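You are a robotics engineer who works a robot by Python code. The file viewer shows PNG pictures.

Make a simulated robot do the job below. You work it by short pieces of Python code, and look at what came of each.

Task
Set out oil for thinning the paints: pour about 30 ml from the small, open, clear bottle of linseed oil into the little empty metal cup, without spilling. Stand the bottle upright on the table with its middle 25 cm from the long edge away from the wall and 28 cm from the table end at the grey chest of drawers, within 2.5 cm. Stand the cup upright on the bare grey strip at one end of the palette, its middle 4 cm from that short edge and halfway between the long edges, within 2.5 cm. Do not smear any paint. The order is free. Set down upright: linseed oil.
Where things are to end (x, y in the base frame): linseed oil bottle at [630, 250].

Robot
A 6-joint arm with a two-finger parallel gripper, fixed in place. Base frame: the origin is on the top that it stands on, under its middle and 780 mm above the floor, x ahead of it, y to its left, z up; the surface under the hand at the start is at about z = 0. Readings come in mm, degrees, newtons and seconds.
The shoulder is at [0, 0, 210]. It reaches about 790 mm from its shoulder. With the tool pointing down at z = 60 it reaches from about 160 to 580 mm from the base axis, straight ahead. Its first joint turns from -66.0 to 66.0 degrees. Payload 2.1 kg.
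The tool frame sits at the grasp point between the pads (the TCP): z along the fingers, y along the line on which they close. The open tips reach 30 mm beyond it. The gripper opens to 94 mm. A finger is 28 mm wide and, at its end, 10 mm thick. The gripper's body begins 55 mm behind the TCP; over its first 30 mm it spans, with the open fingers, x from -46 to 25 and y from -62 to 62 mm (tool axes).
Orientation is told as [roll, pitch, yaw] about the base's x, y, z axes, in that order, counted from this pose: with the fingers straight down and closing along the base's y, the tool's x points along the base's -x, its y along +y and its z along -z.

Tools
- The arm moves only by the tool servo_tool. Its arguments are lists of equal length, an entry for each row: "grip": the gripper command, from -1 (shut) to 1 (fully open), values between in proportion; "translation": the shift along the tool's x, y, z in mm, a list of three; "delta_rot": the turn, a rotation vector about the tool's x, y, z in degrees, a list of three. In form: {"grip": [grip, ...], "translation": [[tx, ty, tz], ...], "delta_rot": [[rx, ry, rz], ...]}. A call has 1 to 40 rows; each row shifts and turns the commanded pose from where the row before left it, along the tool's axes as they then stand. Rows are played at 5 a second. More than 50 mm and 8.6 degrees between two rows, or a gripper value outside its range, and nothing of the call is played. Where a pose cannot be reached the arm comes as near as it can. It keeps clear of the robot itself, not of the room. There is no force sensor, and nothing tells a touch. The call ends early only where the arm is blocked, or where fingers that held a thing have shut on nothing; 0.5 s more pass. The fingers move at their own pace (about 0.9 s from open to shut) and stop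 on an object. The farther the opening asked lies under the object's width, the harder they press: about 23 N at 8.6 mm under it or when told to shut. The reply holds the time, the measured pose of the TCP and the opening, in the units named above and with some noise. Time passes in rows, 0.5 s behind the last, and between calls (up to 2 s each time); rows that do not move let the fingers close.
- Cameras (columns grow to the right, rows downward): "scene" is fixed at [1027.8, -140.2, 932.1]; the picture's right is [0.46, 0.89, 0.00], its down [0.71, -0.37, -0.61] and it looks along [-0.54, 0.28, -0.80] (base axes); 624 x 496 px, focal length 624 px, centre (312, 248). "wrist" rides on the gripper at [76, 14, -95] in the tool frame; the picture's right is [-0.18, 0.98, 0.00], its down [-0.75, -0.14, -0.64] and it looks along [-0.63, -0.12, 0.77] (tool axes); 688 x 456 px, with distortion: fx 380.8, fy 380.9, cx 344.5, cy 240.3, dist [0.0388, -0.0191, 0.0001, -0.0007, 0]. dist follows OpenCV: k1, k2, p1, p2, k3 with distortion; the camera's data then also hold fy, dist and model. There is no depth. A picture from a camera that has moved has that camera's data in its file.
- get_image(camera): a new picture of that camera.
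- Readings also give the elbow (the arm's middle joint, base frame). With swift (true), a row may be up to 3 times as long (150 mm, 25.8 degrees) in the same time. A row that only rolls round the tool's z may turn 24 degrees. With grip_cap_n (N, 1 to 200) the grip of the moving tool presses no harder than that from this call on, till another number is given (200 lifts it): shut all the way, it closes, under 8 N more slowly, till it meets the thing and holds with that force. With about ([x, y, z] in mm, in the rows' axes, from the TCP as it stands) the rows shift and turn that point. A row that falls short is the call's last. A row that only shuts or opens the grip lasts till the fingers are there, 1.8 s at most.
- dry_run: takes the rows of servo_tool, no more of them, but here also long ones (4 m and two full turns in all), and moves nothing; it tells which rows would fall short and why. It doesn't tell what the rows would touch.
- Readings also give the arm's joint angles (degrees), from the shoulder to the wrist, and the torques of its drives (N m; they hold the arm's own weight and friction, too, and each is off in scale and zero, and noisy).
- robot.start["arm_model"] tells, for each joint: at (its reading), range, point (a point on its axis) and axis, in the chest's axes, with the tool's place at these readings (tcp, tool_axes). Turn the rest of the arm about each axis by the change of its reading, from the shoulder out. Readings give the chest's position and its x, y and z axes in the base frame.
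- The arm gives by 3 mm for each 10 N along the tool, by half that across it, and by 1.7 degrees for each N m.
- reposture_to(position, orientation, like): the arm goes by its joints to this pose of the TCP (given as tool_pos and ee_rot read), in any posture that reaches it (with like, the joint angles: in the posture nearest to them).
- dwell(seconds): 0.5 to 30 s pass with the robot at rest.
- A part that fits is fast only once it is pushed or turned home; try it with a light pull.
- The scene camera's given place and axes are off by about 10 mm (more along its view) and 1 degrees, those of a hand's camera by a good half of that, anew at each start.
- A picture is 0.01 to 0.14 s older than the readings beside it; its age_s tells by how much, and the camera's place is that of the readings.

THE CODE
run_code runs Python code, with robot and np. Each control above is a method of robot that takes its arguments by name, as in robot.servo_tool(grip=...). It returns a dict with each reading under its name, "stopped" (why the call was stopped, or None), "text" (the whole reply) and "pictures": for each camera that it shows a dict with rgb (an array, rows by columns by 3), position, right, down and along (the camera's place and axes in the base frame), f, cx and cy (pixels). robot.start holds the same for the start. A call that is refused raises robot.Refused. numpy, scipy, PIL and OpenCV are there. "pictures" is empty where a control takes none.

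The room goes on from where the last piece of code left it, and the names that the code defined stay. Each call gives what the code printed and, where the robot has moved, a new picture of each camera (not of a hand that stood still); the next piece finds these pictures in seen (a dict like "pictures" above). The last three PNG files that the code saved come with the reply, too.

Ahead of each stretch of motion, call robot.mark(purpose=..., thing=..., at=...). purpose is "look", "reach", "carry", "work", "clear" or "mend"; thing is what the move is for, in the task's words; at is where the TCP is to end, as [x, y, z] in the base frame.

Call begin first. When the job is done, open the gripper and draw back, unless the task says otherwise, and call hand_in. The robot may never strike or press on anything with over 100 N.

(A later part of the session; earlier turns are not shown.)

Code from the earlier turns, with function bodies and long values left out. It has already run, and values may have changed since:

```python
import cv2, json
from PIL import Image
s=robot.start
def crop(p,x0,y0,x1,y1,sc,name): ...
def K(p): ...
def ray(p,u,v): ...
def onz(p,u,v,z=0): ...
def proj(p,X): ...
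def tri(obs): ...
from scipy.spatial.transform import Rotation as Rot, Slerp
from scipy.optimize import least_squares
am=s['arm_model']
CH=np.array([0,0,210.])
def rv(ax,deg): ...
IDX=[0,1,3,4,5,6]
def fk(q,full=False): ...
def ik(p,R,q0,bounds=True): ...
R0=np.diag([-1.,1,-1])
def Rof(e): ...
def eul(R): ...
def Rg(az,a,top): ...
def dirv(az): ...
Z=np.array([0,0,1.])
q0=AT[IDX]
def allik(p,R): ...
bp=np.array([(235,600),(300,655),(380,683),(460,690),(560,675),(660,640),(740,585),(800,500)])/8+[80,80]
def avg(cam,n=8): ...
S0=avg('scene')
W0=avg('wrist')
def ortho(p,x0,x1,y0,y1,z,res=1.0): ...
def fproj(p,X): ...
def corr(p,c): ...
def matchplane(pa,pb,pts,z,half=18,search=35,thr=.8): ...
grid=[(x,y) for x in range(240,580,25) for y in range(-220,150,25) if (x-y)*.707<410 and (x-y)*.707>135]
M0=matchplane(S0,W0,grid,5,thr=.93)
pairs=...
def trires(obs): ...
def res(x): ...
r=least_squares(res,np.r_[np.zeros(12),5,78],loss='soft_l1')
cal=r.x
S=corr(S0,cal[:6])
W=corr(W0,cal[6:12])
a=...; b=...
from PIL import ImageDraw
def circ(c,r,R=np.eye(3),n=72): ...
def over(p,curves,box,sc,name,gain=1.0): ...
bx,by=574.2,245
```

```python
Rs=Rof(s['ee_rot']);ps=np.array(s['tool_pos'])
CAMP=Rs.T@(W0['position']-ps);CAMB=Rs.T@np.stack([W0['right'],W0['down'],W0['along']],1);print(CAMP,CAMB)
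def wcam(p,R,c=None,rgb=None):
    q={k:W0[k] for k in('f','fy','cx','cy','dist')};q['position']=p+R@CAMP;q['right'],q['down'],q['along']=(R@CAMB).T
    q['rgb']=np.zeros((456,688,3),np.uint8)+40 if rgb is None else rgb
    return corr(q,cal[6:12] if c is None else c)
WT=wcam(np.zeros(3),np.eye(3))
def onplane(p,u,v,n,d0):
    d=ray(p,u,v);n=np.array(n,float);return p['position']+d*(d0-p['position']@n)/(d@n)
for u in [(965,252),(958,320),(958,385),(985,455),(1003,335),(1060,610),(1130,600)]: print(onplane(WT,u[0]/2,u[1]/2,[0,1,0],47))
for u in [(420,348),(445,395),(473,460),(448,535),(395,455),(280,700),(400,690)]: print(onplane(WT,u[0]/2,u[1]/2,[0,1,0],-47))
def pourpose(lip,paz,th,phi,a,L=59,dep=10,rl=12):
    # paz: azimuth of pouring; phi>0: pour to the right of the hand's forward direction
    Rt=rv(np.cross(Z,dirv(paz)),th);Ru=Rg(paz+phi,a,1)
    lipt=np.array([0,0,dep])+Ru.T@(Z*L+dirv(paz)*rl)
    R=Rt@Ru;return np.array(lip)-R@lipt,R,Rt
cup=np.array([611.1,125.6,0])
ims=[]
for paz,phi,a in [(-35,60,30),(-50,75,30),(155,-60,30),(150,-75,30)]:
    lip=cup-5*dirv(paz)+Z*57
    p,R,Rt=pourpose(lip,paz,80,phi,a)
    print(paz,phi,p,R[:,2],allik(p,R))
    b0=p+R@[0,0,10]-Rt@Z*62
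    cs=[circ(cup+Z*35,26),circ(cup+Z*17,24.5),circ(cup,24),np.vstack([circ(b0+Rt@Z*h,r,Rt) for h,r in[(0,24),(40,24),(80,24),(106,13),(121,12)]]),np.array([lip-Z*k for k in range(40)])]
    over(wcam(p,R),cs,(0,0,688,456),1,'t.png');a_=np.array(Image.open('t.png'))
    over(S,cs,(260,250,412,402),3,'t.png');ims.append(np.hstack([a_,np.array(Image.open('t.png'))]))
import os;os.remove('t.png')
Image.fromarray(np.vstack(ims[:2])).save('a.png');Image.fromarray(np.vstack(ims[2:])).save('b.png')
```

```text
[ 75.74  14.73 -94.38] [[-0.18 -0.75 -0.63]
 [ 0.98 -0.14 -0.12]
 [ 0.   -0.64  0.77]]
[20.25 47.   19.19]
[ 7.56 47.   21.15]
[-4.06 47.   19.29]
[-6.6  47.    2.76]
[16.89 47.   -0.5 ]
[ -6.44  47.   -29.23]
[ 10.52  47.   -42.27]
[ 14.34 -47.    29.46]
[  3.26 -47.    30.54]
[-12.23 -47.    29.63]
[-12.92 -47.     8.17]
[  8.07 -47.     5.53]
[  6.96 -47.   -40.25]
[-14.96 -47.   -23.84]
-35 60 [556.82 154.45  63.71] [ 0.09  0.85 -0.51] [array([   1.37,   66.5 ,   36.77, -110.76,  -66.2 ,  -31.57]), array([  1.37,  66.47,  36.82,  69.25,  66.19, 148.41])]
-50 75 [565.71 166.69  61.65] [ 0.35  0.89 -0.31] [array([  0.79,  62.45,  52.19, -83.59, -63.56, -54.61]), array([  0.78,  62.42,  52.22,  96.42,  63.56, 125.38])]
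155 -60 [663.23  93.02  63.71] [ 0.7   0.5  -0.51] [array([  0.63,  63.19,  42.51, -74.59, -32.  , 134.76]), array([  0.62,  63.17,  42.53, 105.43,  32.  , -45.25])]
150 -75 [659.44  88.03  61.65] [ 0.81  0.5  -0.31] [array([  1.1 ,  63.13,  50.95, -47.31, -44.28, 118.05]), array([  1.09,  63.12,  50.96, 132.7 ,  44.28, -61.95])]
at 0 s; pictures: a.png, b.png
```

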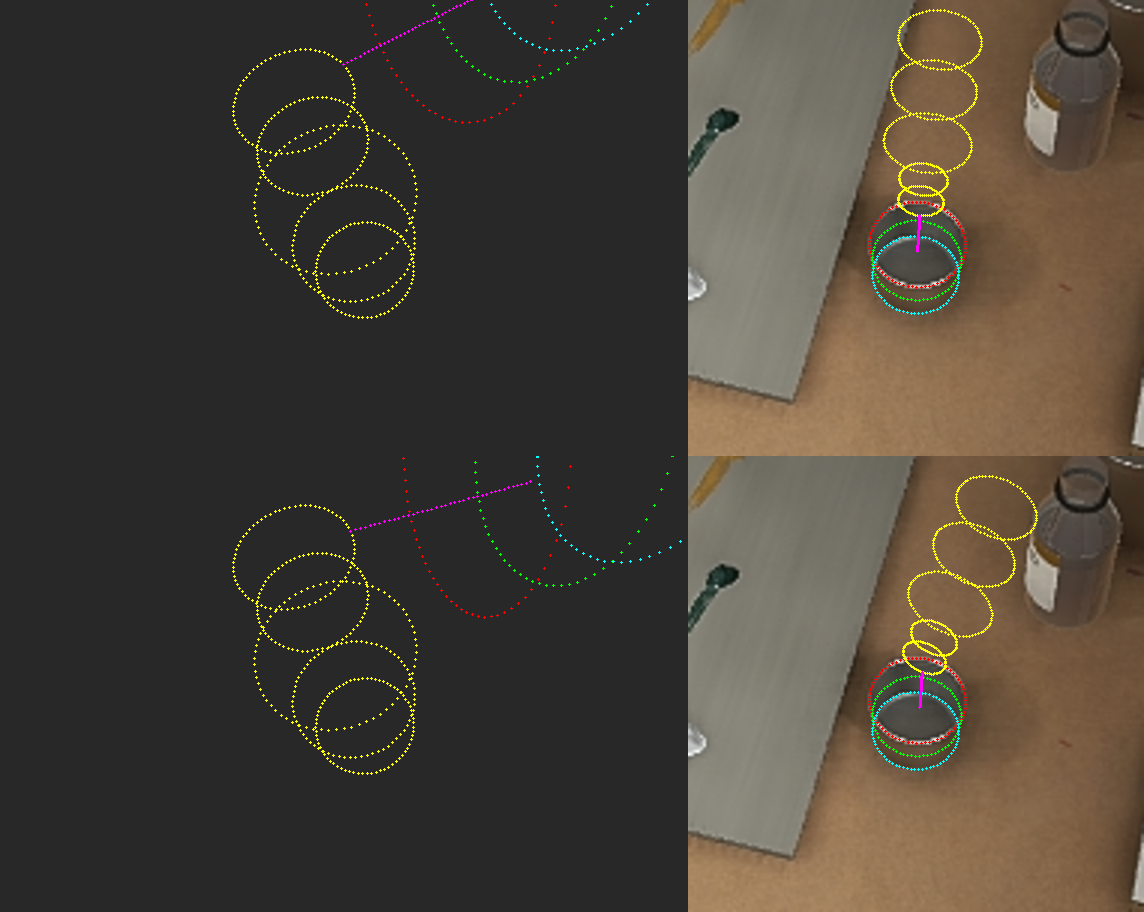

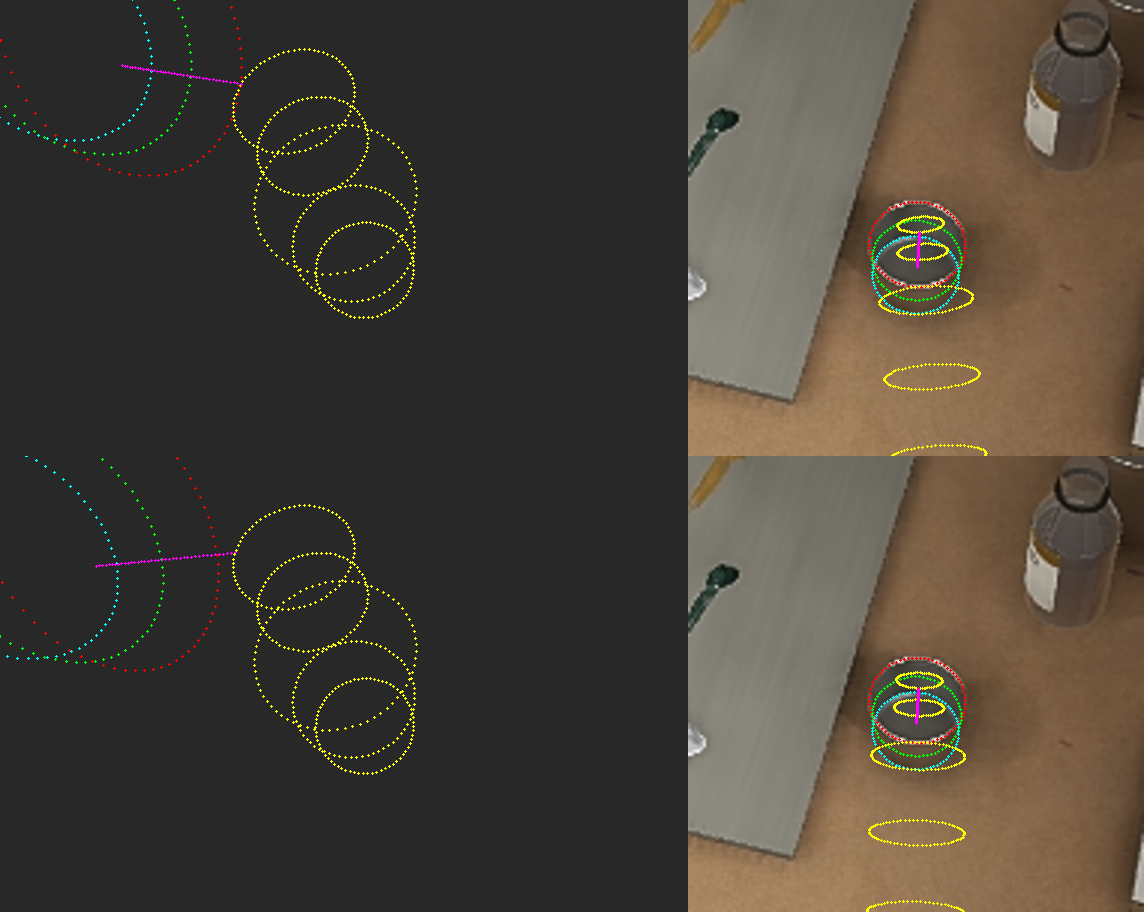

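```python
cmd=[np.array(am['tcp'])+CH,Rot.from_matrix(np.array(am['tool_axes']).T).as_matrix()]
def G(mm): return float(np.clip(mm/47-1,-1,1))
def rows(poses,grips,start=None):
    p,R=cmd if start is None else start;T=[];D=[]
    for p2,R2 in poses:
        T.append((R.T@(p2-p)).tolist());D.append(np.degrees(Rot.from_matrix(R.T@R2).as_rotvec()).tolist());p,R=p2,R2
    if np.isscalar(grips): grips=[grips]*len(poses)
    return dict(grip=[float(g) for g in grips],translation=T,delta_rot=D)
LOG=[]
def go(poses,grips,**kw):
    global cmd,last
    a=rows(poses,grips);r=robot.servo_tool(**a,**kw);cmd=[np.array(poses[-1][0]),poses[-1][1]];last=r;LOG.append(r)
    print(r['text']);print('err',np.array(r['tool_pos'])-cmd[0],np.degrees(Rot.from_matrix(Rof(r['ee_rot'])@cmd[1].T).as_rotvec()))
    return r
def stat(poses,start=None):
    a=rows(poses,0,start);print(len(poses),'max',np.linalg.norm(a['translation'],axis=1).max(),np.linalg.norm(a['delta_rot'],axis=1).max())
def ease(n,ramp=.25):
    t=(np.arange(n)+.5)/n;v=np.minimum(1,np.minimum(t,1-t)/ramp);return np.cumsum(v)/v.sum()
def on(R): return Rot.from_matrix(R).as_matrix()
def line(A,B,n,ramp=.3):
    d=Rot.from_matrix(A[1].T@B[1]).as_rotvec()
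    return [(A[0]+(B[0]-A[0])*t,A[1]@Rot.from_rotvec(d*t).as_matrix()) for t in ease(n,ramp)]
bot=np.array([574.5,246,0])
for az in (76,78,80,82):
  for a in (30,33):
    R=Rg(az,a,1);p=bot+Z*62-10*R[:,2];print(az,a,ik(p,R,np.array([-10,60,45,80,50,50])))
RG=Rg(78,30,1);pg=bot+Z*62-10*RG[:,2];pre=pg-85*RG[:,2]
qp,e=ik(pre,RG,np.array([-10,60,45,80,50,50]));print(pre,qp,e)
path=[fk(q0+(qp-q0)*t) for t in ease(22)];path=[(p,on(R)) for p,R in path];stat(path)
for p,R in path[::2]: 
    w=wcam(p,R);print(p,R[:,2],w['position'],fproj(w,[bot+Z*60,cup+Z*30,[530,323,84]]).round().ravel())
print(robot.dry_run(**rows(path+[(pg,RG)],1))['text'])
```

```text
76 30 (array([-7.81, 65.49, 38.39, 80.58, 54.59, 54.65]), np.float64(1.2390209564575284e-13))
76 33 (array([-8.36, 64.9 , 37.72, 76.9 , 52.78, 58.12]), np.float64(4.637234464272261e-13))
78 30 (array([-7.57, 67.09, 35.6 , 78.44, 56.4 , 55.71]), np.float64(1.958049976774905e-12))
78 33 (array([-8.13, 66.48, 35.  , 74.87, 54.66, 59.01]), np.float64(2.112194850307557e-13))
80 30 (array([-7.37, 68.82, 32.61, 76.38, 58.26, 56.76]), np.float64(1.367896537680028e-12))
80 33 (array([-7.93, 68.17, 32.07, 72.92, 56.59, 59.89]), np.float64(3.329262345171849e-13))
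82 30 (array([-7.18, 70.68, 29.37, 74.4 , 60.2 , 57.83]), np.float64(1.2259274753592968e-12))
82 33 (array([-7.75, 70.  , 28.9 , 71.04, 58.6 , 60.78]), np.float64(2.2237284215079327e-13))
[557.39 165.53 109.5 ] [ 0.06 56.74 45.47 73.76 61.95 54.69] 1.6603924398108756e-13
22 max 26.47532634474126 7.703195531421437
[287.56 107.8  371.09] [-0.    0.01 -1.  ] [212.96 122.55 464.81] [482. 240. 395. 257. 555. 215.]
[297.71 118.01 361.39] [-0.03  0.06 -1.  ] [226.63 131.3  458.02] [475. 243. 388. 266. 546. 213.]
[318.5  137.08 341.97] [-0.08  0.16 -0.98] [254.81 147.3  443.97] [465. 250. 379. 287. 532. 209.]
[348.52 159.88 315.12] [-0.14  0.3  -0.94] [295.55 165.39 423.43] [457. 260. 375. 318. 517. 201.]
[380.51 177.93 287.73] [-0.16  0.44 -0.89] [338.7  177.93 400.94] [457. 266. 384. 349. 505. 188.]
[414.47 190.28 259.14] [-0.16  0.56 -0.81] [383.88 183.76 375.71] [460. 264. 404. 376. 490. 166.]
[449.93 196.08 228.53] [-0.12  0.67 -0.73] [430.19 181.86 346.74] [463. 252. 433. 395. 465. 135.]
[485.92 194.6  194.96] [-0.05  0.76 -0.65] [476.14 171.46 313.01] [456. 224. 468. 401. 421.  94.]
[521.   185.4  157.55] [ 0.05  0.82 -0.57] [519.67 152.23 273.59] [426. 182. 499. 386. 347.  49.]
[544.9  173.81 127.52] [ 0.13  0.84 -0.52] [548.42 132.78 240.97] [382. 144. 509. 358. 270.  20.]
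[556.05 166.51 111.54] [ 0.17  0.85 -0.5 ] [561.5  121.42 223.36] [350. 124. 506. 337. 223.   9.]
every row is in reach
at 0 s; pictures: scene, wrist
```

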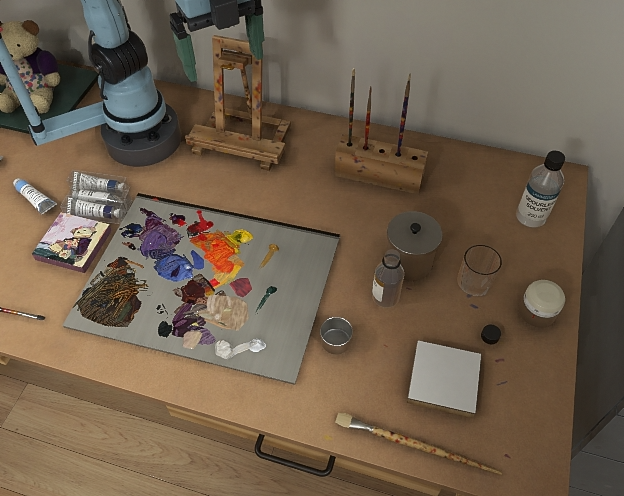

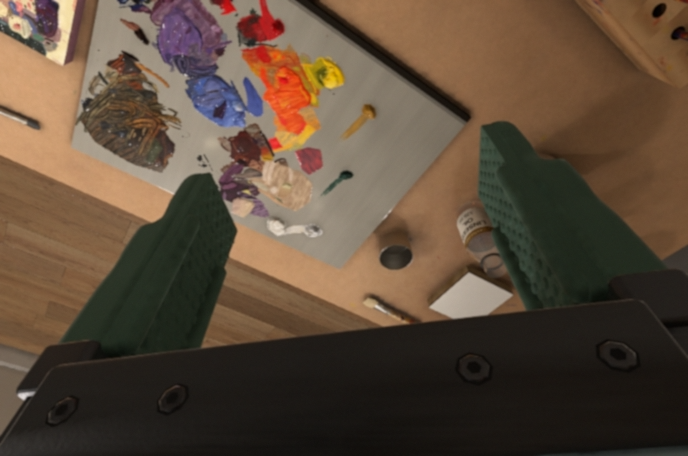

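```python
robot.mark(purpose="reach",thing="linseed oil bottle",at=pg.round().tolist())
r=go(path,[1]*10+[G(62)]*12)
S1=avg('scene');W1=avg('wrist');r1=r
crop(W1,0,0,688,456,2,'a.png')
crop(S1,220,200,460,400,5,'b.png')
```

```text
clock: 4.7
tool_pos: [557.4, 165.5, 109.9]
ee_rot: [0.4, 59.7, -101.8]
finger_gap: 62.0
joint angles: [0.0, 57.7, 0.0, 122.9, 59.3, 79.5, 96.0]
joint torques: [0.01, -13.93, 0.07, -6.27, 0.88, -0.17, 0.01]
elbow: [210.5, -0.0, 344.5]
joints allow a turn about the tool's z of: [70.0, -260.0]
chest position: [-0.7, 1.2, 209.7]
chest axes: [[1.0, 0.0, 0.0], [0.0, 1.0, 0.0], [0.0, 0.0, 1.0]]
err [ 0.01 -0.03  0.4 ] [-0.33 -0.13 -0.15]
at 5 s; pictures: scene, wrist, a.png, b.png
```

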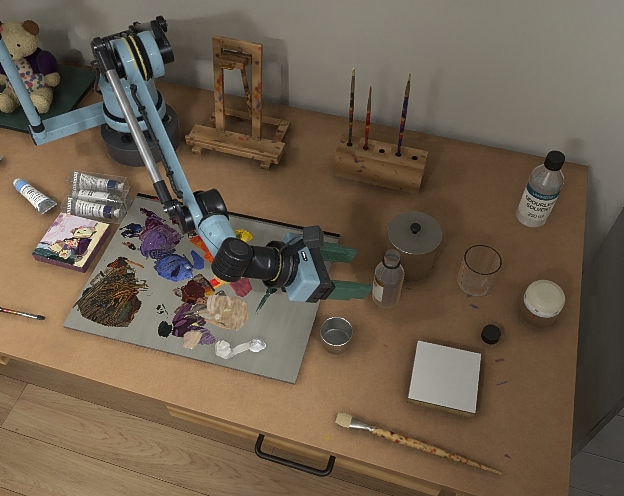

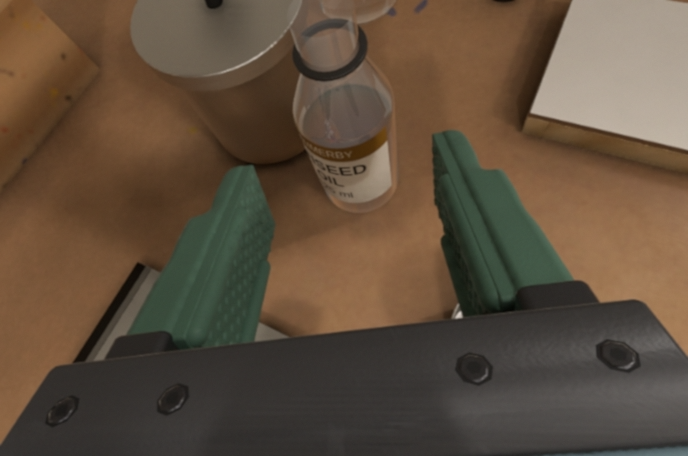

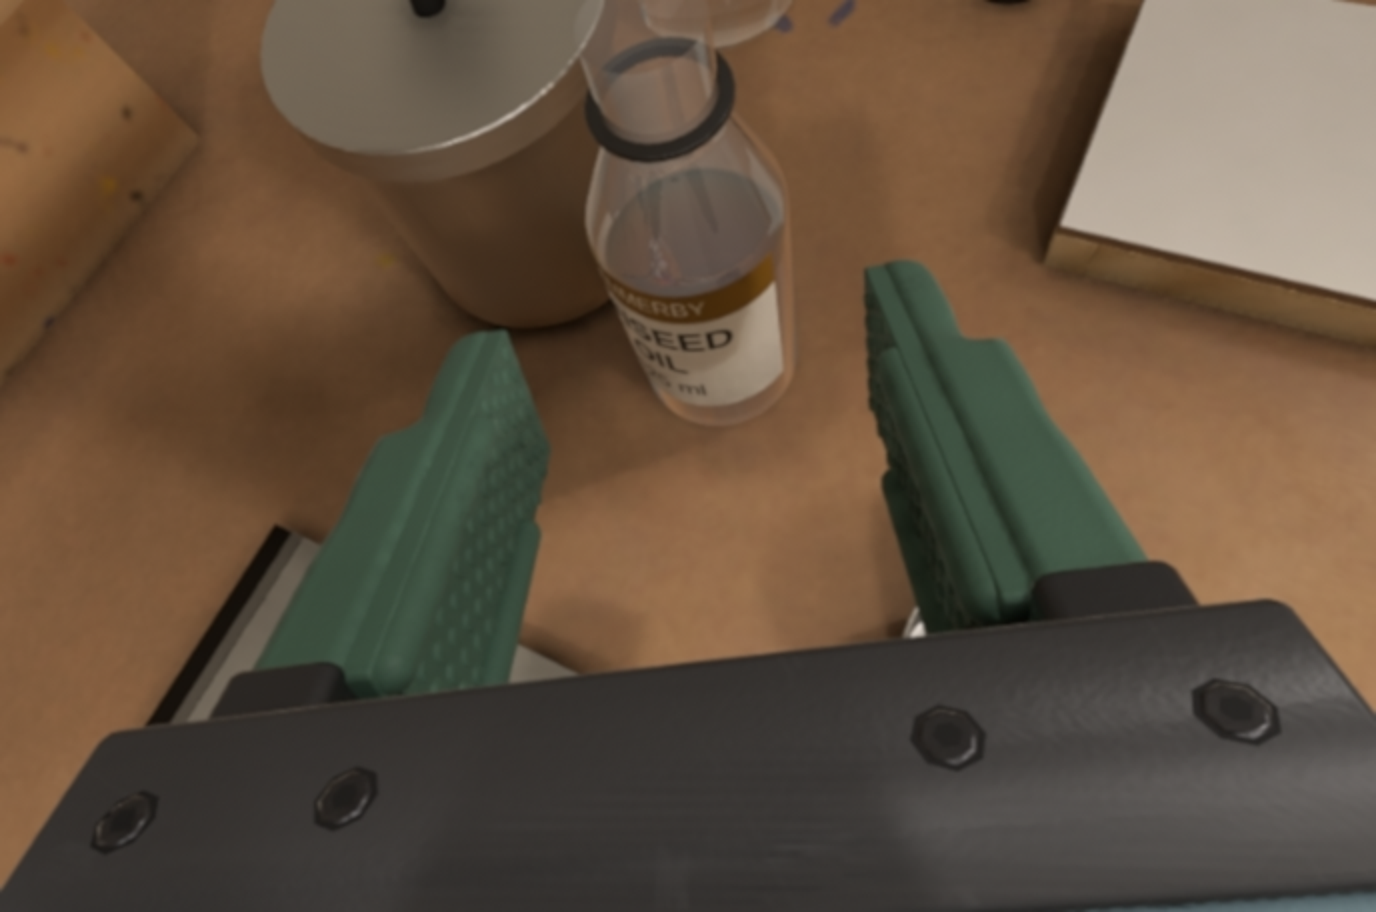

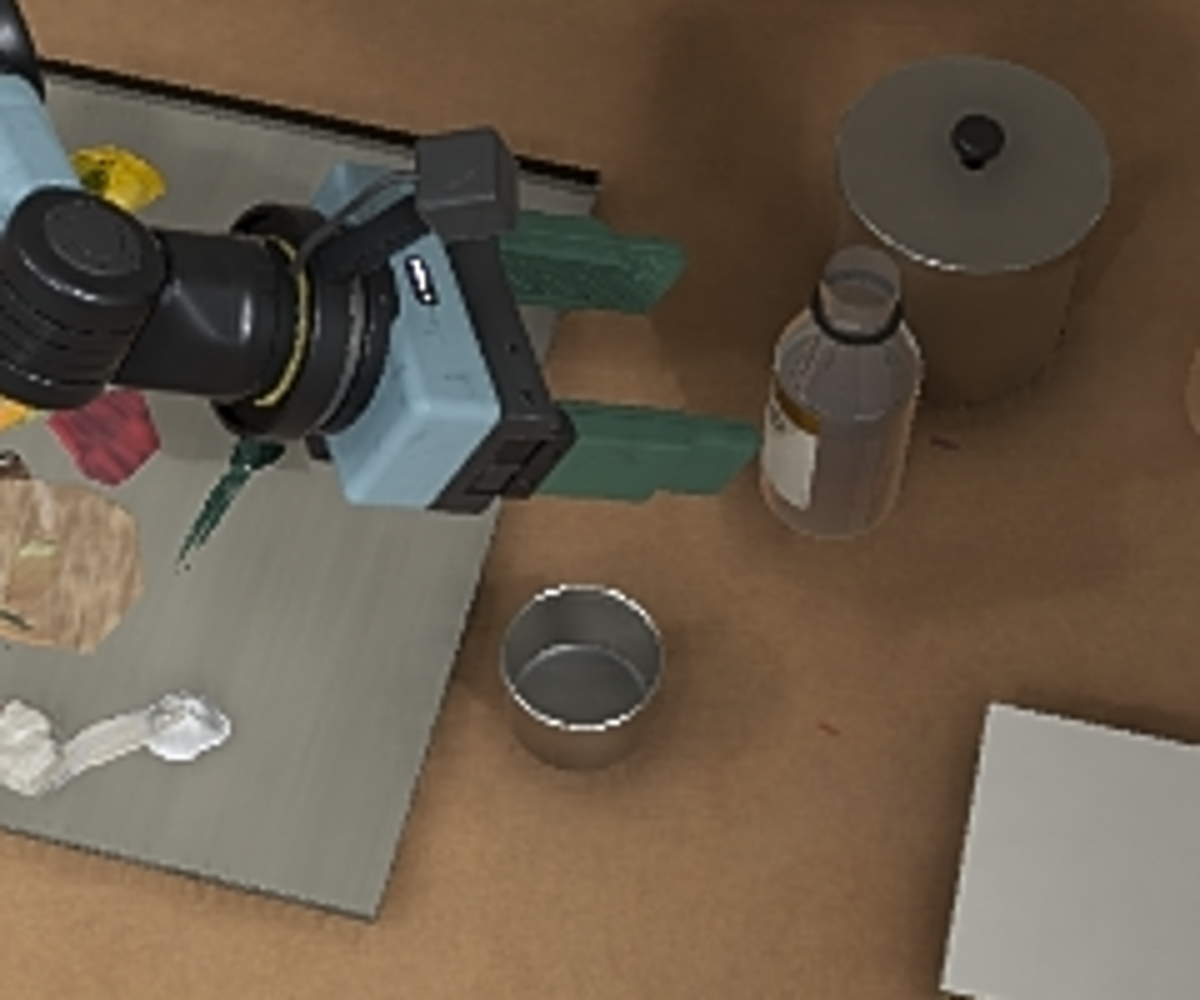

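```python
def fk(q,full=False):
    q1,q2,q3,q4,q5,q6=q;B=rv(-Z,q1);a,b=np.radians([q2,q3])
    w=B@np.array([250*np.sin(a)+250*np.sin(b)+100,0,250*np.cos(a)+250*np.cos(b)])+CH
    R=B@rv([1,0,0],q4)@rv([0,1,0],q5-90)@rv(-Z,q6)@R0
    return (w+196*R[:,2],R,w) if full else (w+196*R[:,2],R)
for rr in (s,r1):
    p,R=fk(np.array(rr['joint angles'])[IDX]);print(p,eul(R),rr['tool_pos'],rr['ee_rot'])
def aik(p,R,sg=1):
    w=p-196*R[:,2]-CH;q1=-np.degrees(np.arctan2(w[1],w[0]));x=np.hypot(w[0],w[1])-100;d=np.hypot(x,w[2])
    m=np.degrees(np.arctan2(x,w[2]));h=np.degrees(np.arccos(min(1,d/500)))
    Rl=rv(-Z,q1).T@R;z=Rl[:,2];q5=sg*np.degrees(np.arccos(z[0]));q4=np.degrees(np.arctan2(sg*z[1],-sg*z[2]))
    M=(rv([1,0,0],q4)@rv([0,1,0],q5-90)).T@Rl@R0.T;q6=-np.degrees(np.arctan2(M[1,0],M[0,0]))
    return np.array([q1,m-h,m+h,q4,q5,q6])
print(aik(pre,RG),aik(pg,RG))
for paz,phi,a in [(-35,60,30),(-50,75,30),(-40,90,30),(-60,90,30),(155,-60,30),(150,-75,30),(140,-60,30),(120,-60,30),(100,-60,30),(120,-45,30),(100,-45,30),(80,-45,30)]:
    lip=cup-5*dirv(paz)+Z*57
    p,R,Rt=pourpose(lip,paz,82,phi,a)
    print(paz,phi,p,R[:,2],aik(p,R))
```

```text
[286.45 106.53 372.43] [ 0.03 -0.09 -0.  ] [286.4, 106.2, 372.3] [0.2, -0.1, 0.0]
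[556.94 165.71 109.4 ] [   0.3    59.87 -101.81] [557.4, 165.5, 109.9] [0.4, 59.7, -101.8]
[  0.06  57.93 122.75  59.45  79.67  96.04] [ -7.58  68.54 123.08  58.5   73.13 100.08]
-35 60 [557.04 154.3   65.66] [ 0.07  0.86 -0.5 ] [   1.58   68.94  123.09   60.07   87.13 -169.92]
-50 75 [565.83 166.54  63.59] [ 0.34  0.89 -0.29] [   0.98   67.43  137.81   72.03   70.89 -173.48]
-40 90 [559.46 157.63  61.37] [ 0.18  0.98 -0.07] [  3.79  80.9  134.28  85.98  83.57 173.51]
-60 90 [573.53 173.36  61.37] [ 0.5   0.86 -0.07] [ -0.54  72.66 146.93  85.36  59.3  175.43]
155 -60 [662.99  93.13  65.66] [ 0.71  0.5  -0.5 ] [  0.45  64.76 127.81  45.18  44.99  26.68]
150 -75 [659.27  88.13  63.59] [ 0.82  0.49 -0.29] [  0.97  67.41 137.84  60.06  35.74  24.6 ]
140 -60 [652.81  80.81  65.66] [ 0.82  0.3  -0.5 ] [ -2.67  59.19 134.33  27.25  34.1   49.69]
120 -60 [634.98  69.24  65.66] [ 0.87 -0.   -0.5 ] [ -8.51  55.46 138.91 -14.6   31.    98.48]
100 -60 [614.26  64.47  65.66] [ 0.81 -0.3  -0.5 ] [-15.12  55.57 138.76 -45.1   44.91 136.36]
120 -45 [636.3   69.71  67.43] [ 0.74 -0.05 -0.68] [ -9.15  54.32 128.57 -13.73  44.1   90.63]
100 -45 [615.66  64.47  67.43] [ 0.67 -0.3  -0.68] [-14.24  54.38 128.51 -33.89  54.52 121.02]
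80 -45 [594.48  66.59  67.43] [ 0.53 -0.51 -0.68] [-18.77  58.07 124.69 -44.05  70.15 142.51]
at 5 s; pictures: none, as the robot has not moved
```

```python
Wc=corr(W1,cal[6:12])
over(Wc,[],(280,0,410,220),6,'a.png',1.4)
over(Wc,[circ(bot,24),circ(bot+Z*72,22.5),circ(bot+Z*106,13.5),circ([530,323,84],47),circ([530,323,0],45),circ(cup+Z*35,26),np.array([[681.17,239.76,18.1],[423.4,239.5,6.3]])],(0,0,688,456),2,'b.png')
def mosaic(items,name,cols=3):
    ims=[]
    for p,(x,y),h,sc in items: ims.append(np.array(Image.fromarray(np.clip(p['rgb']*1.5,0,255).astype(np.uint8)).crop((x-h,y-h,x+h,y+h)).resize((2*h*sc,2*h*sc),Image.BICUBIC)))
    while len(ims)%cols: ims.append(ims[0]*0)
    Image.fromarray(np.vstack([np.hstack(ims[i:i+cols]) for i in range(0,len(ims),cols)])).save(name)
mosaic([(W1,(260,200),50,5),(W1,(440,170),50,5),(S1,(350,270),50,5),(W0,(220,200),50,5),(W0,(490,160),50,5),(S1,(470,310),50,5)],'c.png')
```

```text
at 5 s; pictures: a.png, b.png, c.png
```

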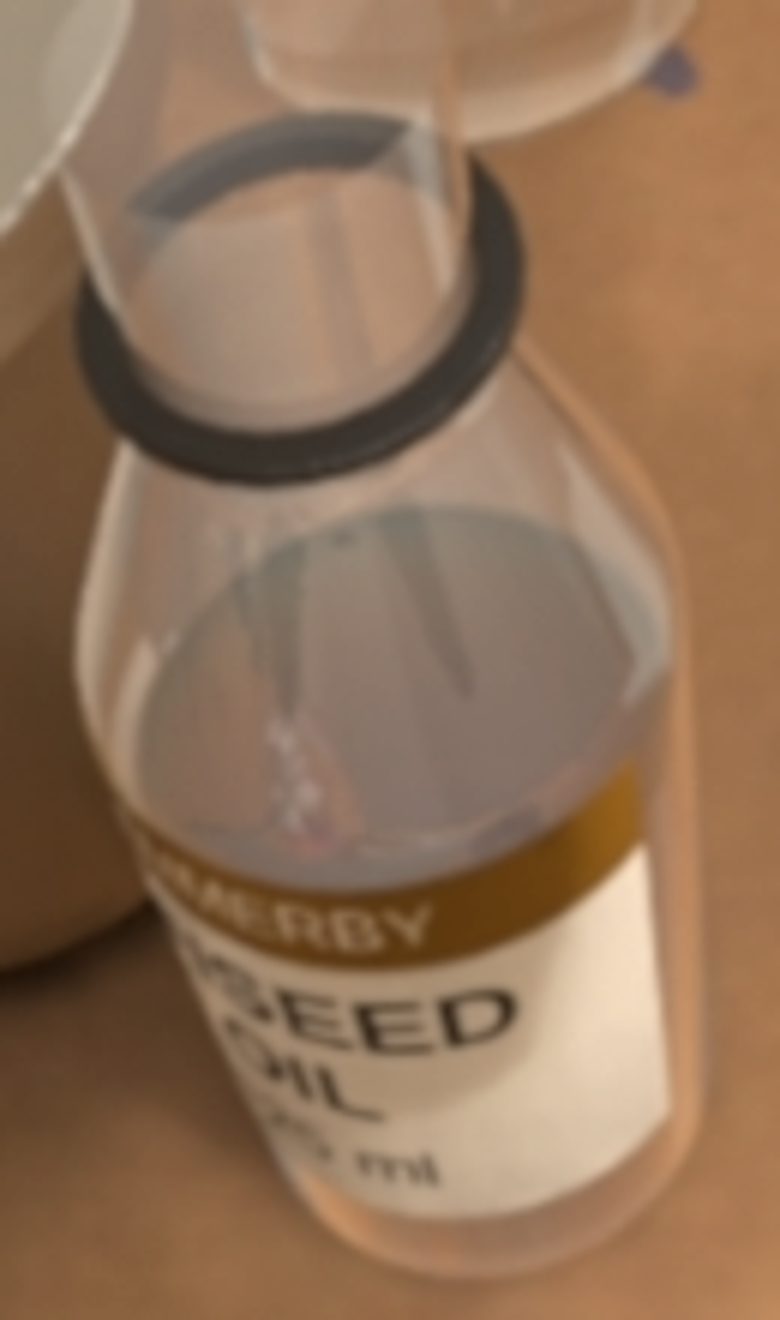

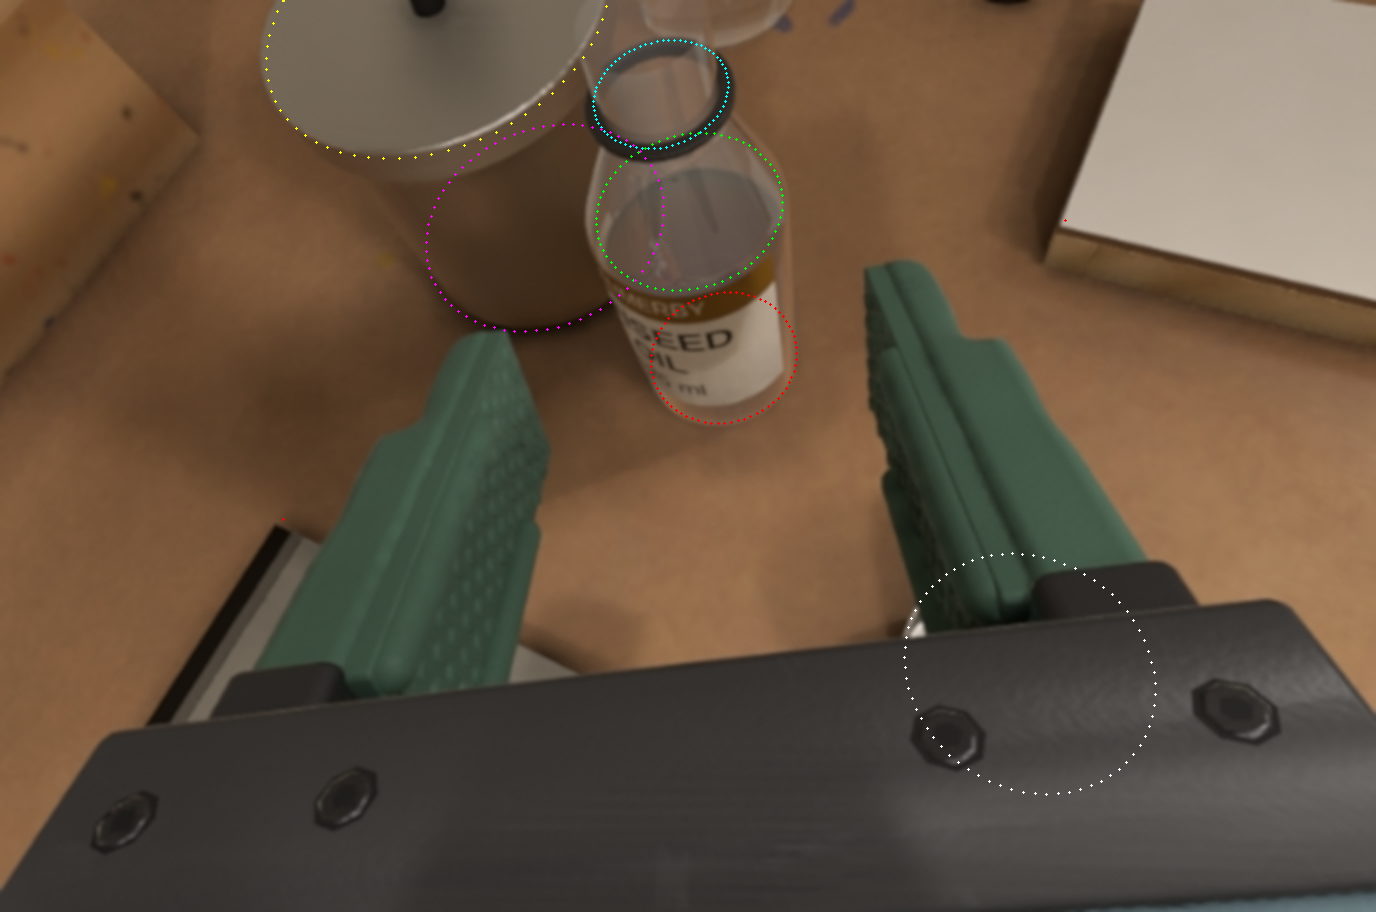

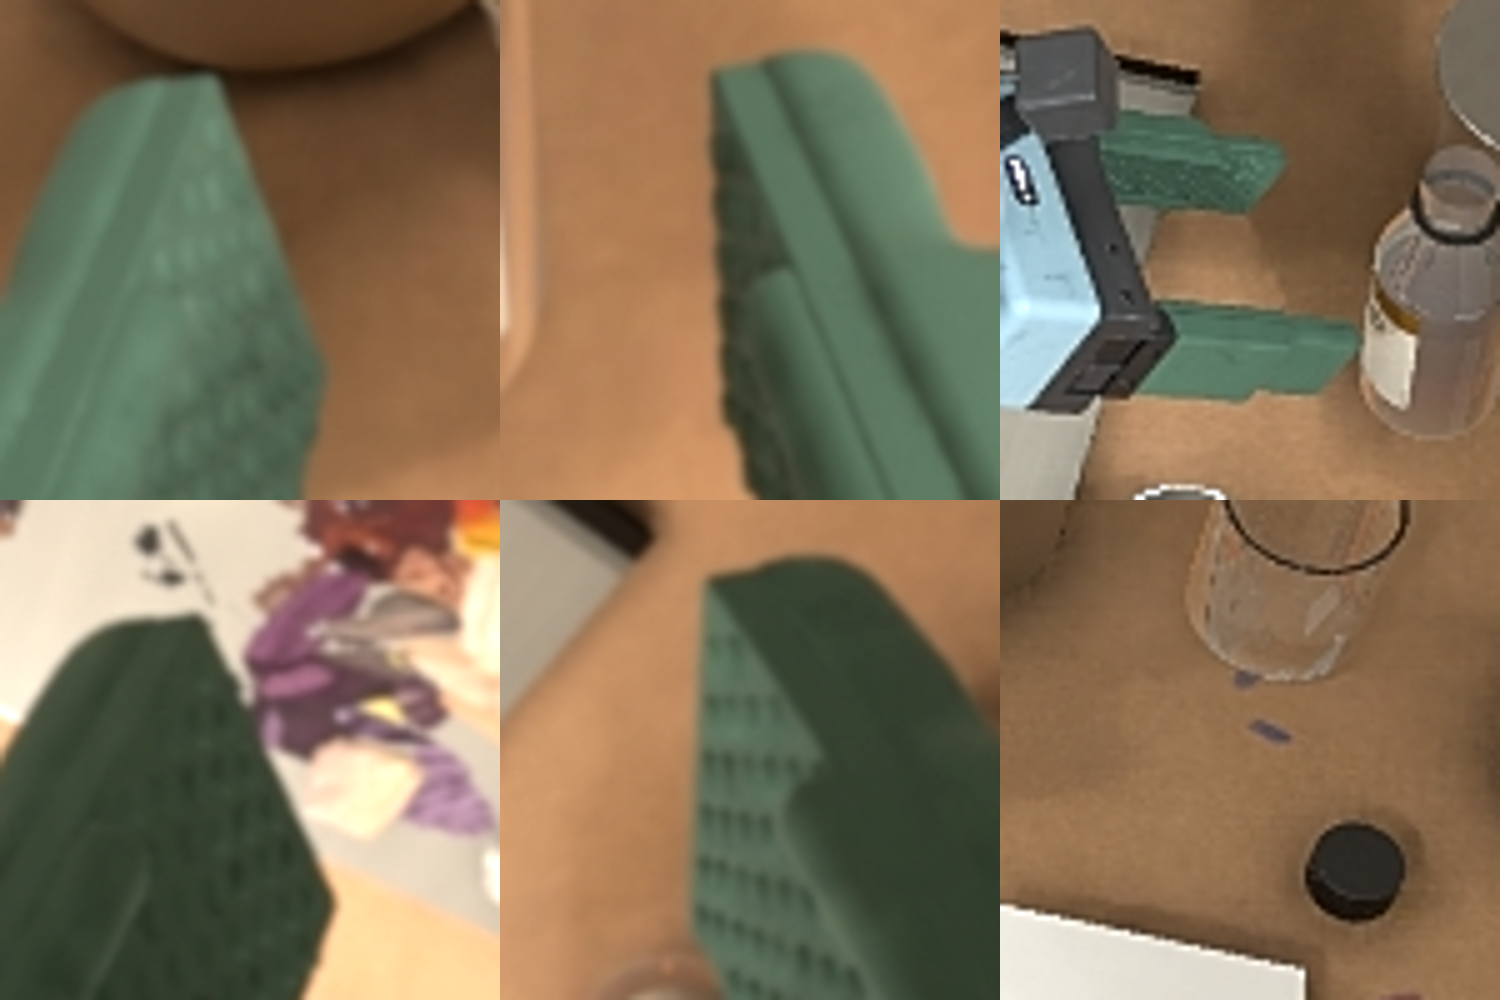

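```python
pts3={'box':[('S',(418,340.8)),(0,(469,272.4)),(1,(529.5,113))],'box2':[('S',(408.4,398)),(0,(429,307.4))],'box3':[('S',(481.2,354)),(0,(513,295))],
 'cup':[('S',(336.5,331.5)),(0,(396,257.2))],'pc':[('S',(340,234.2)),(0,(470.5,117)),(1,(138,263))]}
tab=[((469.4,296),(392,12)),((474.2,306.2),(421,6.5))]
fc=[((1,-31),(253.6,165.2)),((-1,-31),(275.4,225)),((1,31),(432.4,134.6)),((-1,31),(434.4,202)),((1,-47),(210.2,173)),((-1,-47),(237.2,230.4)),((1,47),(481.2,125.8)),((-1,47),(478,194))]
scr=np.array([(62.5,410.5),(172.5,399),(474.5,368.5),(618,355)])
p1=np.array(r1['tool_pos']);R1=Rof(r1['ee_rot'])
def res(x):
    S=corr(S0,x[:6]);C={'S':S,0:corr(corr(W0,x[21:27]),x[6:12]),1:corr(corr(W1,x[27:33]),x[6:12])};h=x[12];WT=wcam(np.zeros(3),np.eye(3),x[6:12])
    w,zt,dy=x[14:17]
    r=[x[:3]/[6,6,10],x[3:6]/.6,x[6:9]/3.5,x[9:12]/.4,[(h-6)/3,(w-13)/1,(zt-29.5)/1,dy/.7],x[21:33]/np.tile([.3,.3,.3,.12,.12,.12],2),[(x[17]-22)/5]]
    for _,a,b,*_ in M0: r.append((onz(S,*a,h)-onz(C[0],*b,h))[:2]/2)
    P=np.array([onz(S,*u)[:2] for u in bp]);r.append((np.linalg.norm(P,axis=1)-x[13])/1.0)
    r.append((fproj(S,[[286.4+12,106.2-51,342.3],[286.4+12,106.2+51,342.3]])-(np.array([[385,488],[778,355]])/6+[130,0])).ravel()/1.)
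    for k,o in pts3.items(): r.append(trires([(C[c],*u) for c,u in o])/.7)
    for a,b in tab: r.append((onz(S,*a)-onz(C[1],*b))[:2]/1.2)
    for (sx,y),u in fc: r.append((fproj(WT,[sx*w,y+np.sign(y)*dy,zt])[0]-u)/1.)
    r.append((fproj(WT,[[x[17],yy,x[18]] for yy in (-x[19],-x[20],x[20],x[19])])-scr).ravel()/1.)
    r.append((fproj(S,[p1+R1@v for v in([w,-31,zt],[-w,-31,zt],[w,31,zt])])-[(357.4,251.6),(349.4,262.4),(371.4,285.2)]).ravel()/.8)
    return np.concatenate(r)
r=least_squares(res,np.r_[cal[:14],13,30,0,22,-70,45,25,np.zeros(12)],loss='soft_l1');cal=r.x
print(cal,r.cost,'\n',np.sqrt(np.diag(np.linalg.inv(r.jac.T@r.jac)))[:14]);print(r.fun[-62:])
S=corr(S0,cal[:6]);W=corr(corr(W0,cal[21:27]),cal[6:12]);Wc=corr(corr(W1,cal[27:33]),cal[6:12])
print(tri([(S,336.5,331.5),(W,396,257.2)]))
def fitc(p,uv,z):
    P=np.array([onz(p,*u,z)[:2] for u in uv]);r=least_squares(lambda c:np.linalg.norm(P-c[:2],axis=1)-c[2],[*P.mean(0),20]);return r.x,round(r.fun.std(),2)
A6=lambda l:np.array(l)/6+[280,0]
ring=A6([(76,330),(110,425),(180,470),(270,487),(380,465),(470,400),(524,270),(500,180),(400,120),(320,110),(220,138),(135,200)])
surf=A6([(136,760),(160,660),(230,575),(320,522),(430,503),(540,520),(630,580),(668,650),(400,855),(520,815)])
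base=A6([(315,1215),(380,1260),(470,1278),(560,1262),(640,1215),(690,1160)])
lab=A6([(125,815),(200,868),(330,893),(450,875),(560,822),(635,760)])
for z in (100,104,108): print('ring',z,fitc(Wc,ring,z),onz(S,360+438/14,240+298/14,z))
for z in (58,62,66,70): print('surf',z,fitc(Wc,surf,z))
for z in (0,3): print('base',z,fitc(Wc,base,z))
for z in (58,62,66): print('lab',z,fitc(Wc,lab,z))
```

```text
[  3.52  -0.55  13.27  -0.93  -0.07   0.49  -1.11   2.42   3.25   0.73
  -0.01   0.03   5.66  78.48  13.52  29.34   0.72  24.24 -64.64  39.11
  21.52  -0.01  -0.02   0.03   0.04  -0.01  -0.     0.03   0.05  -0.06
  -0.02   0.03  -0.02] 34.68220099381624 
 [2.97 3.52 2.54 0.18 0.15 0.1  0.39 0.7  0.9  0.17 0.14 0.09 1.03 1.  ]
[ 0.55 -1.11 -0.78 -0.02  0.28 -0.18 -0.36 -0.09  0.31 -0.02  0.19 -0.06
 -0.23  0.02 -0.21  0.16  0.2   0.1   0.1  -0.02 -0.14  0.04  0.01  0.12
  0.44  0.12 -0.27  0.69  0.46  0.02  0.02  0.2  -0.67  0.22  0.05 -0.07
 -0.31  0.11  0.42 -1.11  0.32 -0.52  0.3   0.2  -0.24  0.32 -0.08  0.34
 -0.21  0.04  0.2  -0.27  0.17 -0.16 -0.12  0.37  0.41  2.16 -0.41  1.47
 -1.43 -1.12]
(array([608.02, 124.94,  33.71]), [np.float64(0.10030361224008705), np.float64(0.10030361224008143)])
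ring 100 (array([573.21, 249.48,  15.98]), np.float64(0.29)) [569.03 245.79 100.  ]
ring 104 (array([572.71, 245.09,  15.43]), np.float64(0.28)) [571.23 243.95 104.  ]
ring 108 (array([572.22, 240.7 ,  14.89]), np.float64(0.27)) [573.44 242.11 108.  ]
surf 58 (array([573.71, 251.06,  20.19]), np.float64(1.94))
surf 62 (array([573.33, 247.78,  19.68]), np.float64(1.89))
surf 66 (array([572.95, 244.51,  19.18]), np.float64(1.85))
surf 70 (array([572.57, 241.23,  18.67]), np.float64(1.8))
base 0 (array([573.15, 245.72,  24.89]), np.float64(0.1))
base 3 (array([572.95, 244.  ,  24.55]), np.float64(0.09))
lab 58 (array([574.11, 258.86,  28.56]), np.float64(0.14))
lab 62 (array([573.72, 255.39,  27.84]), np.float64(0.14))
lab 66 (array([573.33, 251.92,  27.13]), np.float64(0.13))
at 5 s; pictures: none, as the robot has not moved
```

```python
for z in (50,54,58,62,66): print('surf',z,fitc(Wc,surf[:8],z))
for z in (72,75,78): print('lab',z,fitc(Wc,lab,z))
labb=A6([(300,1160),(370,1205),(460,1220),(560,1200),(630,1158),(668,1110)])
for z in (10,14,18): print('labb',z,fitc(Wc,labb,z))
bot=np.array([572.6,244,0])
def sil(p,uv,b,ax=Z):
    out=[]
    for u in uv:
        d=ray(p,*u);n=np.cross(d,ax);n/=np.linalg.norm(n);t=np.linalg.lstsq(np.stack([d,-ax],1),b-p['position'],rcond=None)[0];out.append(((p['position']-b)@n,t[1]))
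    return np.array(out)
print(sil(Wc,A6([(130,455),(90,580),(75,660),(100,770),(150,895),(220,1030),(280,1150),(520,340),(620,450),(680,540),(697,700),(705,900),(713,1070),(62,170),(90,260),(465,140),(455,60)]),bot))
Sc=corr(S1,cal[:6])
over(Sc,[circ(bot,24.5),circ(bot+Z*60,23),circ(bot+Z*80,25),circ(bot+Z*105,15),circ(bot+Z*121,12.5),circ([608,124.9,34.5],26),circ([608,124.9,0],24)],(310,230,420,360),9,'a.png',1.4)
```

```text
surf 50 (array([573.59, 252.72,  24.34]), np.float64(0.09))
surf 54 (array([573.24, 249.57,  23.76]), np.float64(0.09))
surf 58 (array([572.88, 246.41,  23.18]), np.float64(0.09))
surf 62 (array([572.52, 243.25,  22.6 ]), np.float64(0.08))
surf 66 (array([572.17, 240.09,  22.02]), np.float64(0.08))
lab 72 (array([572.75, 246.71,  26.05]), np.float64(0.13))
lab 75 (array([572.46, 244.11,  25.52]), np.float64(0.12))
lab 78 (array([572.17, 241.51,  24.98]), np.float64(0.12))
labb 10 (array([573.09, 246.54,  23.86]), np.float64(0.11))
labb 14 (array([572.81, 244.11,  23.4 ]), np.float64(0.1))
labb 18 (array([572.53, 241.68,  22.94]), np.float64(0.1))
[[-13.86  97.41]
 [-19.58  88.91]
 [-22.84  82.77]
 [-24.47  70.95]
 [-24.91  53.89]
 [-24.09  30.16]
 [-23.4    4.35]
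 [ 13.81  97.92]
 [ 19.85  87.58]
 [ 23.72  78.68]
 [ 24.43  60.32]
 [ 24.31  31.24]
 [ 24.28  -1.07]
 [-12.05 119.07]
 [-12.19 112.67]
 [ 12.06 113.51]
 [ 12.14 118.85]]
at 5 s; pictures: a.png
```

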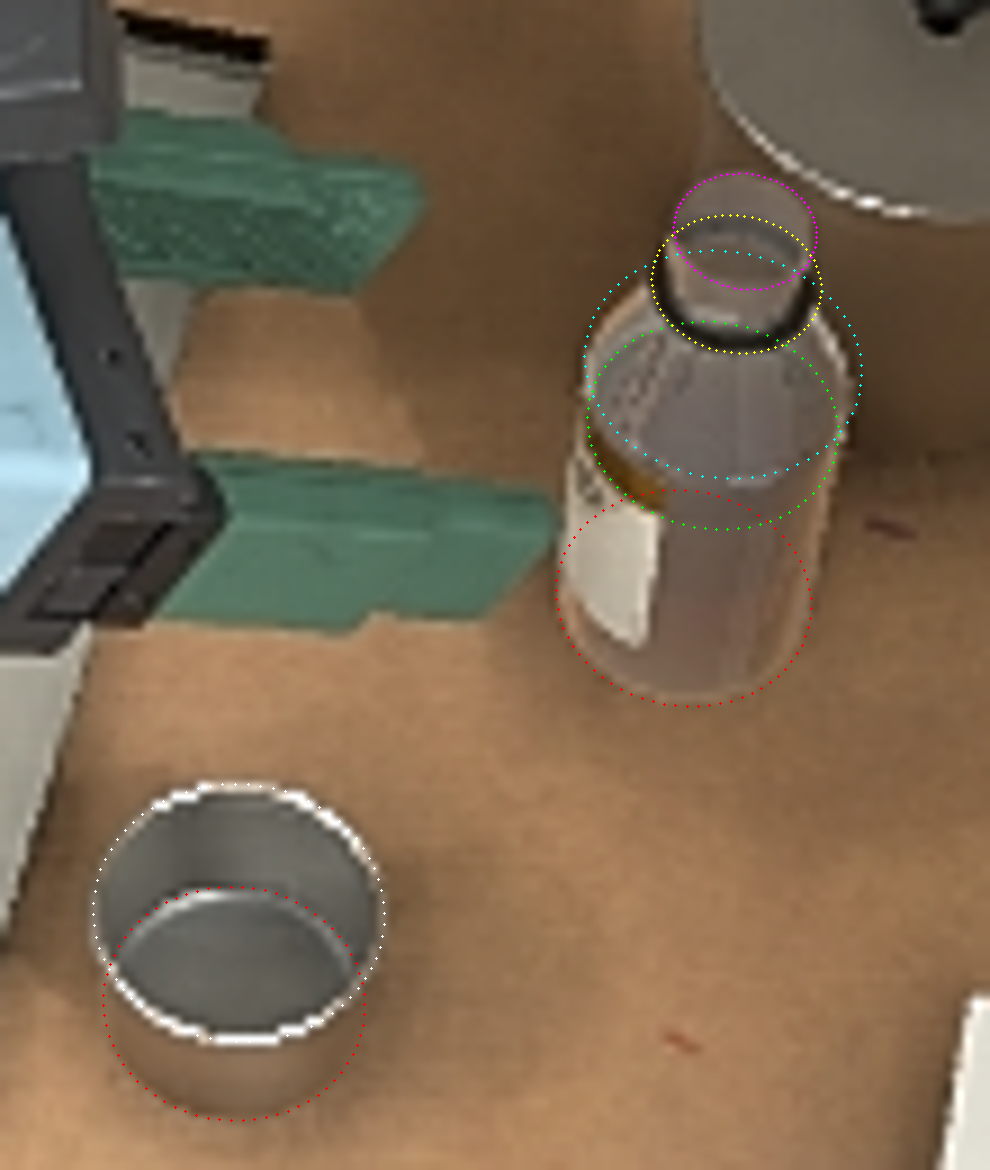

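```python
potb=np.array([(440,280),(470,312),(520,328),(570,322),(605,303)])/2
print(fitc(Wc,potb,0),fitc(Wc,potb,2))
lid=np.array([(276,0),(262,55),(290,118),(380,154),(480,132),(560,78),(600,10)])/2
for z in (80,84,88): print(fitc(Wc,lid,z))
bot=np.array([572.6,243.5,0]);cup=np.array([608.1,125,0])
HG=58;DEP=15;A=30
RG=Rg(84,A,1);pg=bot+Z*HG-DEP*RG[:,2];print(pg,aik(pg,RG))
def ss(t): t=np.clip(t,0,1);return t*t*(3-2*t)
path=[]
for t in ease(11,.35):
    k=ss(t/.6);R=Rg(78+6*k,A,1)
    p=(1-k)*(cmd[0]+t*80*cmd[1][:,2])+k*(pg-(1-t)*80*RG[:,2]);path.append((p,R))
    b=R.T@(bot+Z*HG-p);c=p+R@[14,-41,30];print(p,b,np.linalg.norm(c[:2]-[528,321])-45)
stat(path)
print(robot.dry_run(**rows(path,G(62)))['text'])
```

```text
(array([529.96, 321.15,  42.54]), np.float64(0.27)) (array([530.22, 319.31,  42.15]), np.float64(0.27))
(array([528.02, 329.86,  48.54]), np.float64(0.36))
(array([528.91, 323.77,  47.13]), np.float64(0.35))
(array([529.8 , 317.68,  45.72]), np.float64(0.34))
[571.24 230.58  65.5 ] [ -6.37  72.53 119.09  59.41  79.31  96.26]
[557.67 166.75 108.76] [-4.87 -1.34 93.09] 68.53649150421752
[558.69 170.29 106.43] [-4.69 -1.3  88.74] 65.09735600395835
[560.74 175.93 102.24] [-4.01 -1.14 81.52] 59.93610516784143
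[563.73 183.53  95.98] [-2.58 -0.77 71.49] 53.39418597367427
[566.43 191.97  89.08] [-0.96 -0.31 60.48] 46.208082054344445
[568.11 200.97  82.73] [-0.04 -0.01 49.41] 37.965896779843135
[569.14 210.57  77.12] [-0.   -0.   38.23] 28.440406507345003
[570.06 219.33  72.03] [-0.   -0.   28.07] 19.761011299288924
[570.72 225.58  68.4 ] [ 0.   -0.   20.81] 13.583793355728858
[571.11 229.33  66.23] [ 0.   -0.   16.45] 9.889422830454528
[571.24 230.58  65.5 ] [-0. -0. 15.] 8.660371411994909
11 max 11.234005272370483 1.9737255656428347
every row is in reach
at 5 s; pictures: scene, wrist
```

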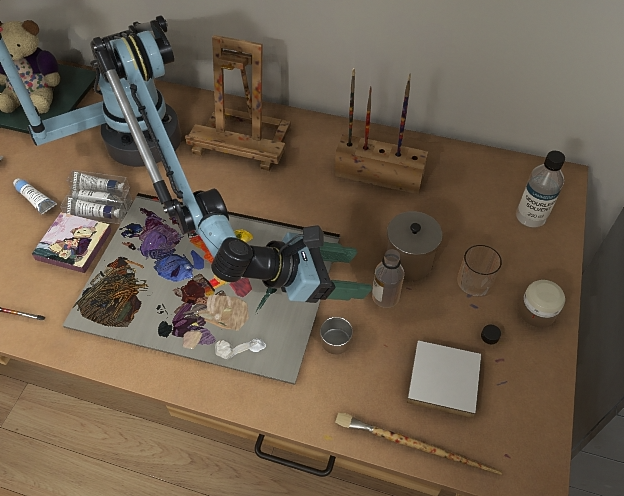

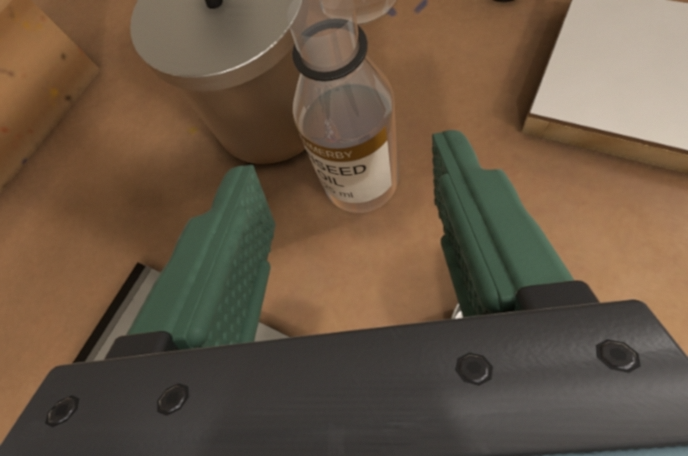

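```python
robot.mark(purpose="reach",thing="linseed oil bottle",at=pg.round().tolist())
r=go(path+[path[-1]],[G(62)]*len(path)+[-1],grip_cap_n=20)
S2=avg('scene');W2=avg('wrist');r2=r
Wc=corr(W2,cal[6:12])
over(Wc,[circ(bot+Z*61.5,22.6),circ(bot+Z*105,15),circ(bot+Z*121,12.1),circ([529,323,84],47)],(0,0,688,456),2,'a.png',1.3)
crop(S2,280,200,460,370,5,'b.png')
```

```text
clock: 8.2
tool_pos: [571.0, 230.8, 65.5]
ee_rot: [-0.3, 59.8, -96.5]
finger_gap: 50.5
joint angles: [-6.4, 72.3, 0.0, 119.2, 59.2, 79.2, 96.5]
joint torques: [0.09, -14.6, 0.04, -6.51, 0.88, -0.04, -0.02]
elbow: [238.0, 28.4, 285.5]
joints allow a turn about the tool's z of: [70.0, -260.0]
chest position: [-0.7, 1.2, 209.7]
chest axes: [[1.0, 0.0, 0.0], [0.0, 1.0, 0.0], [0.0, 0.0, 1.0]]
err [-0.24  0.22  0.  ] [-0.18  0.17 -0.24]
at 8 s; pictures: scene, wrist, a.png, b.png
```

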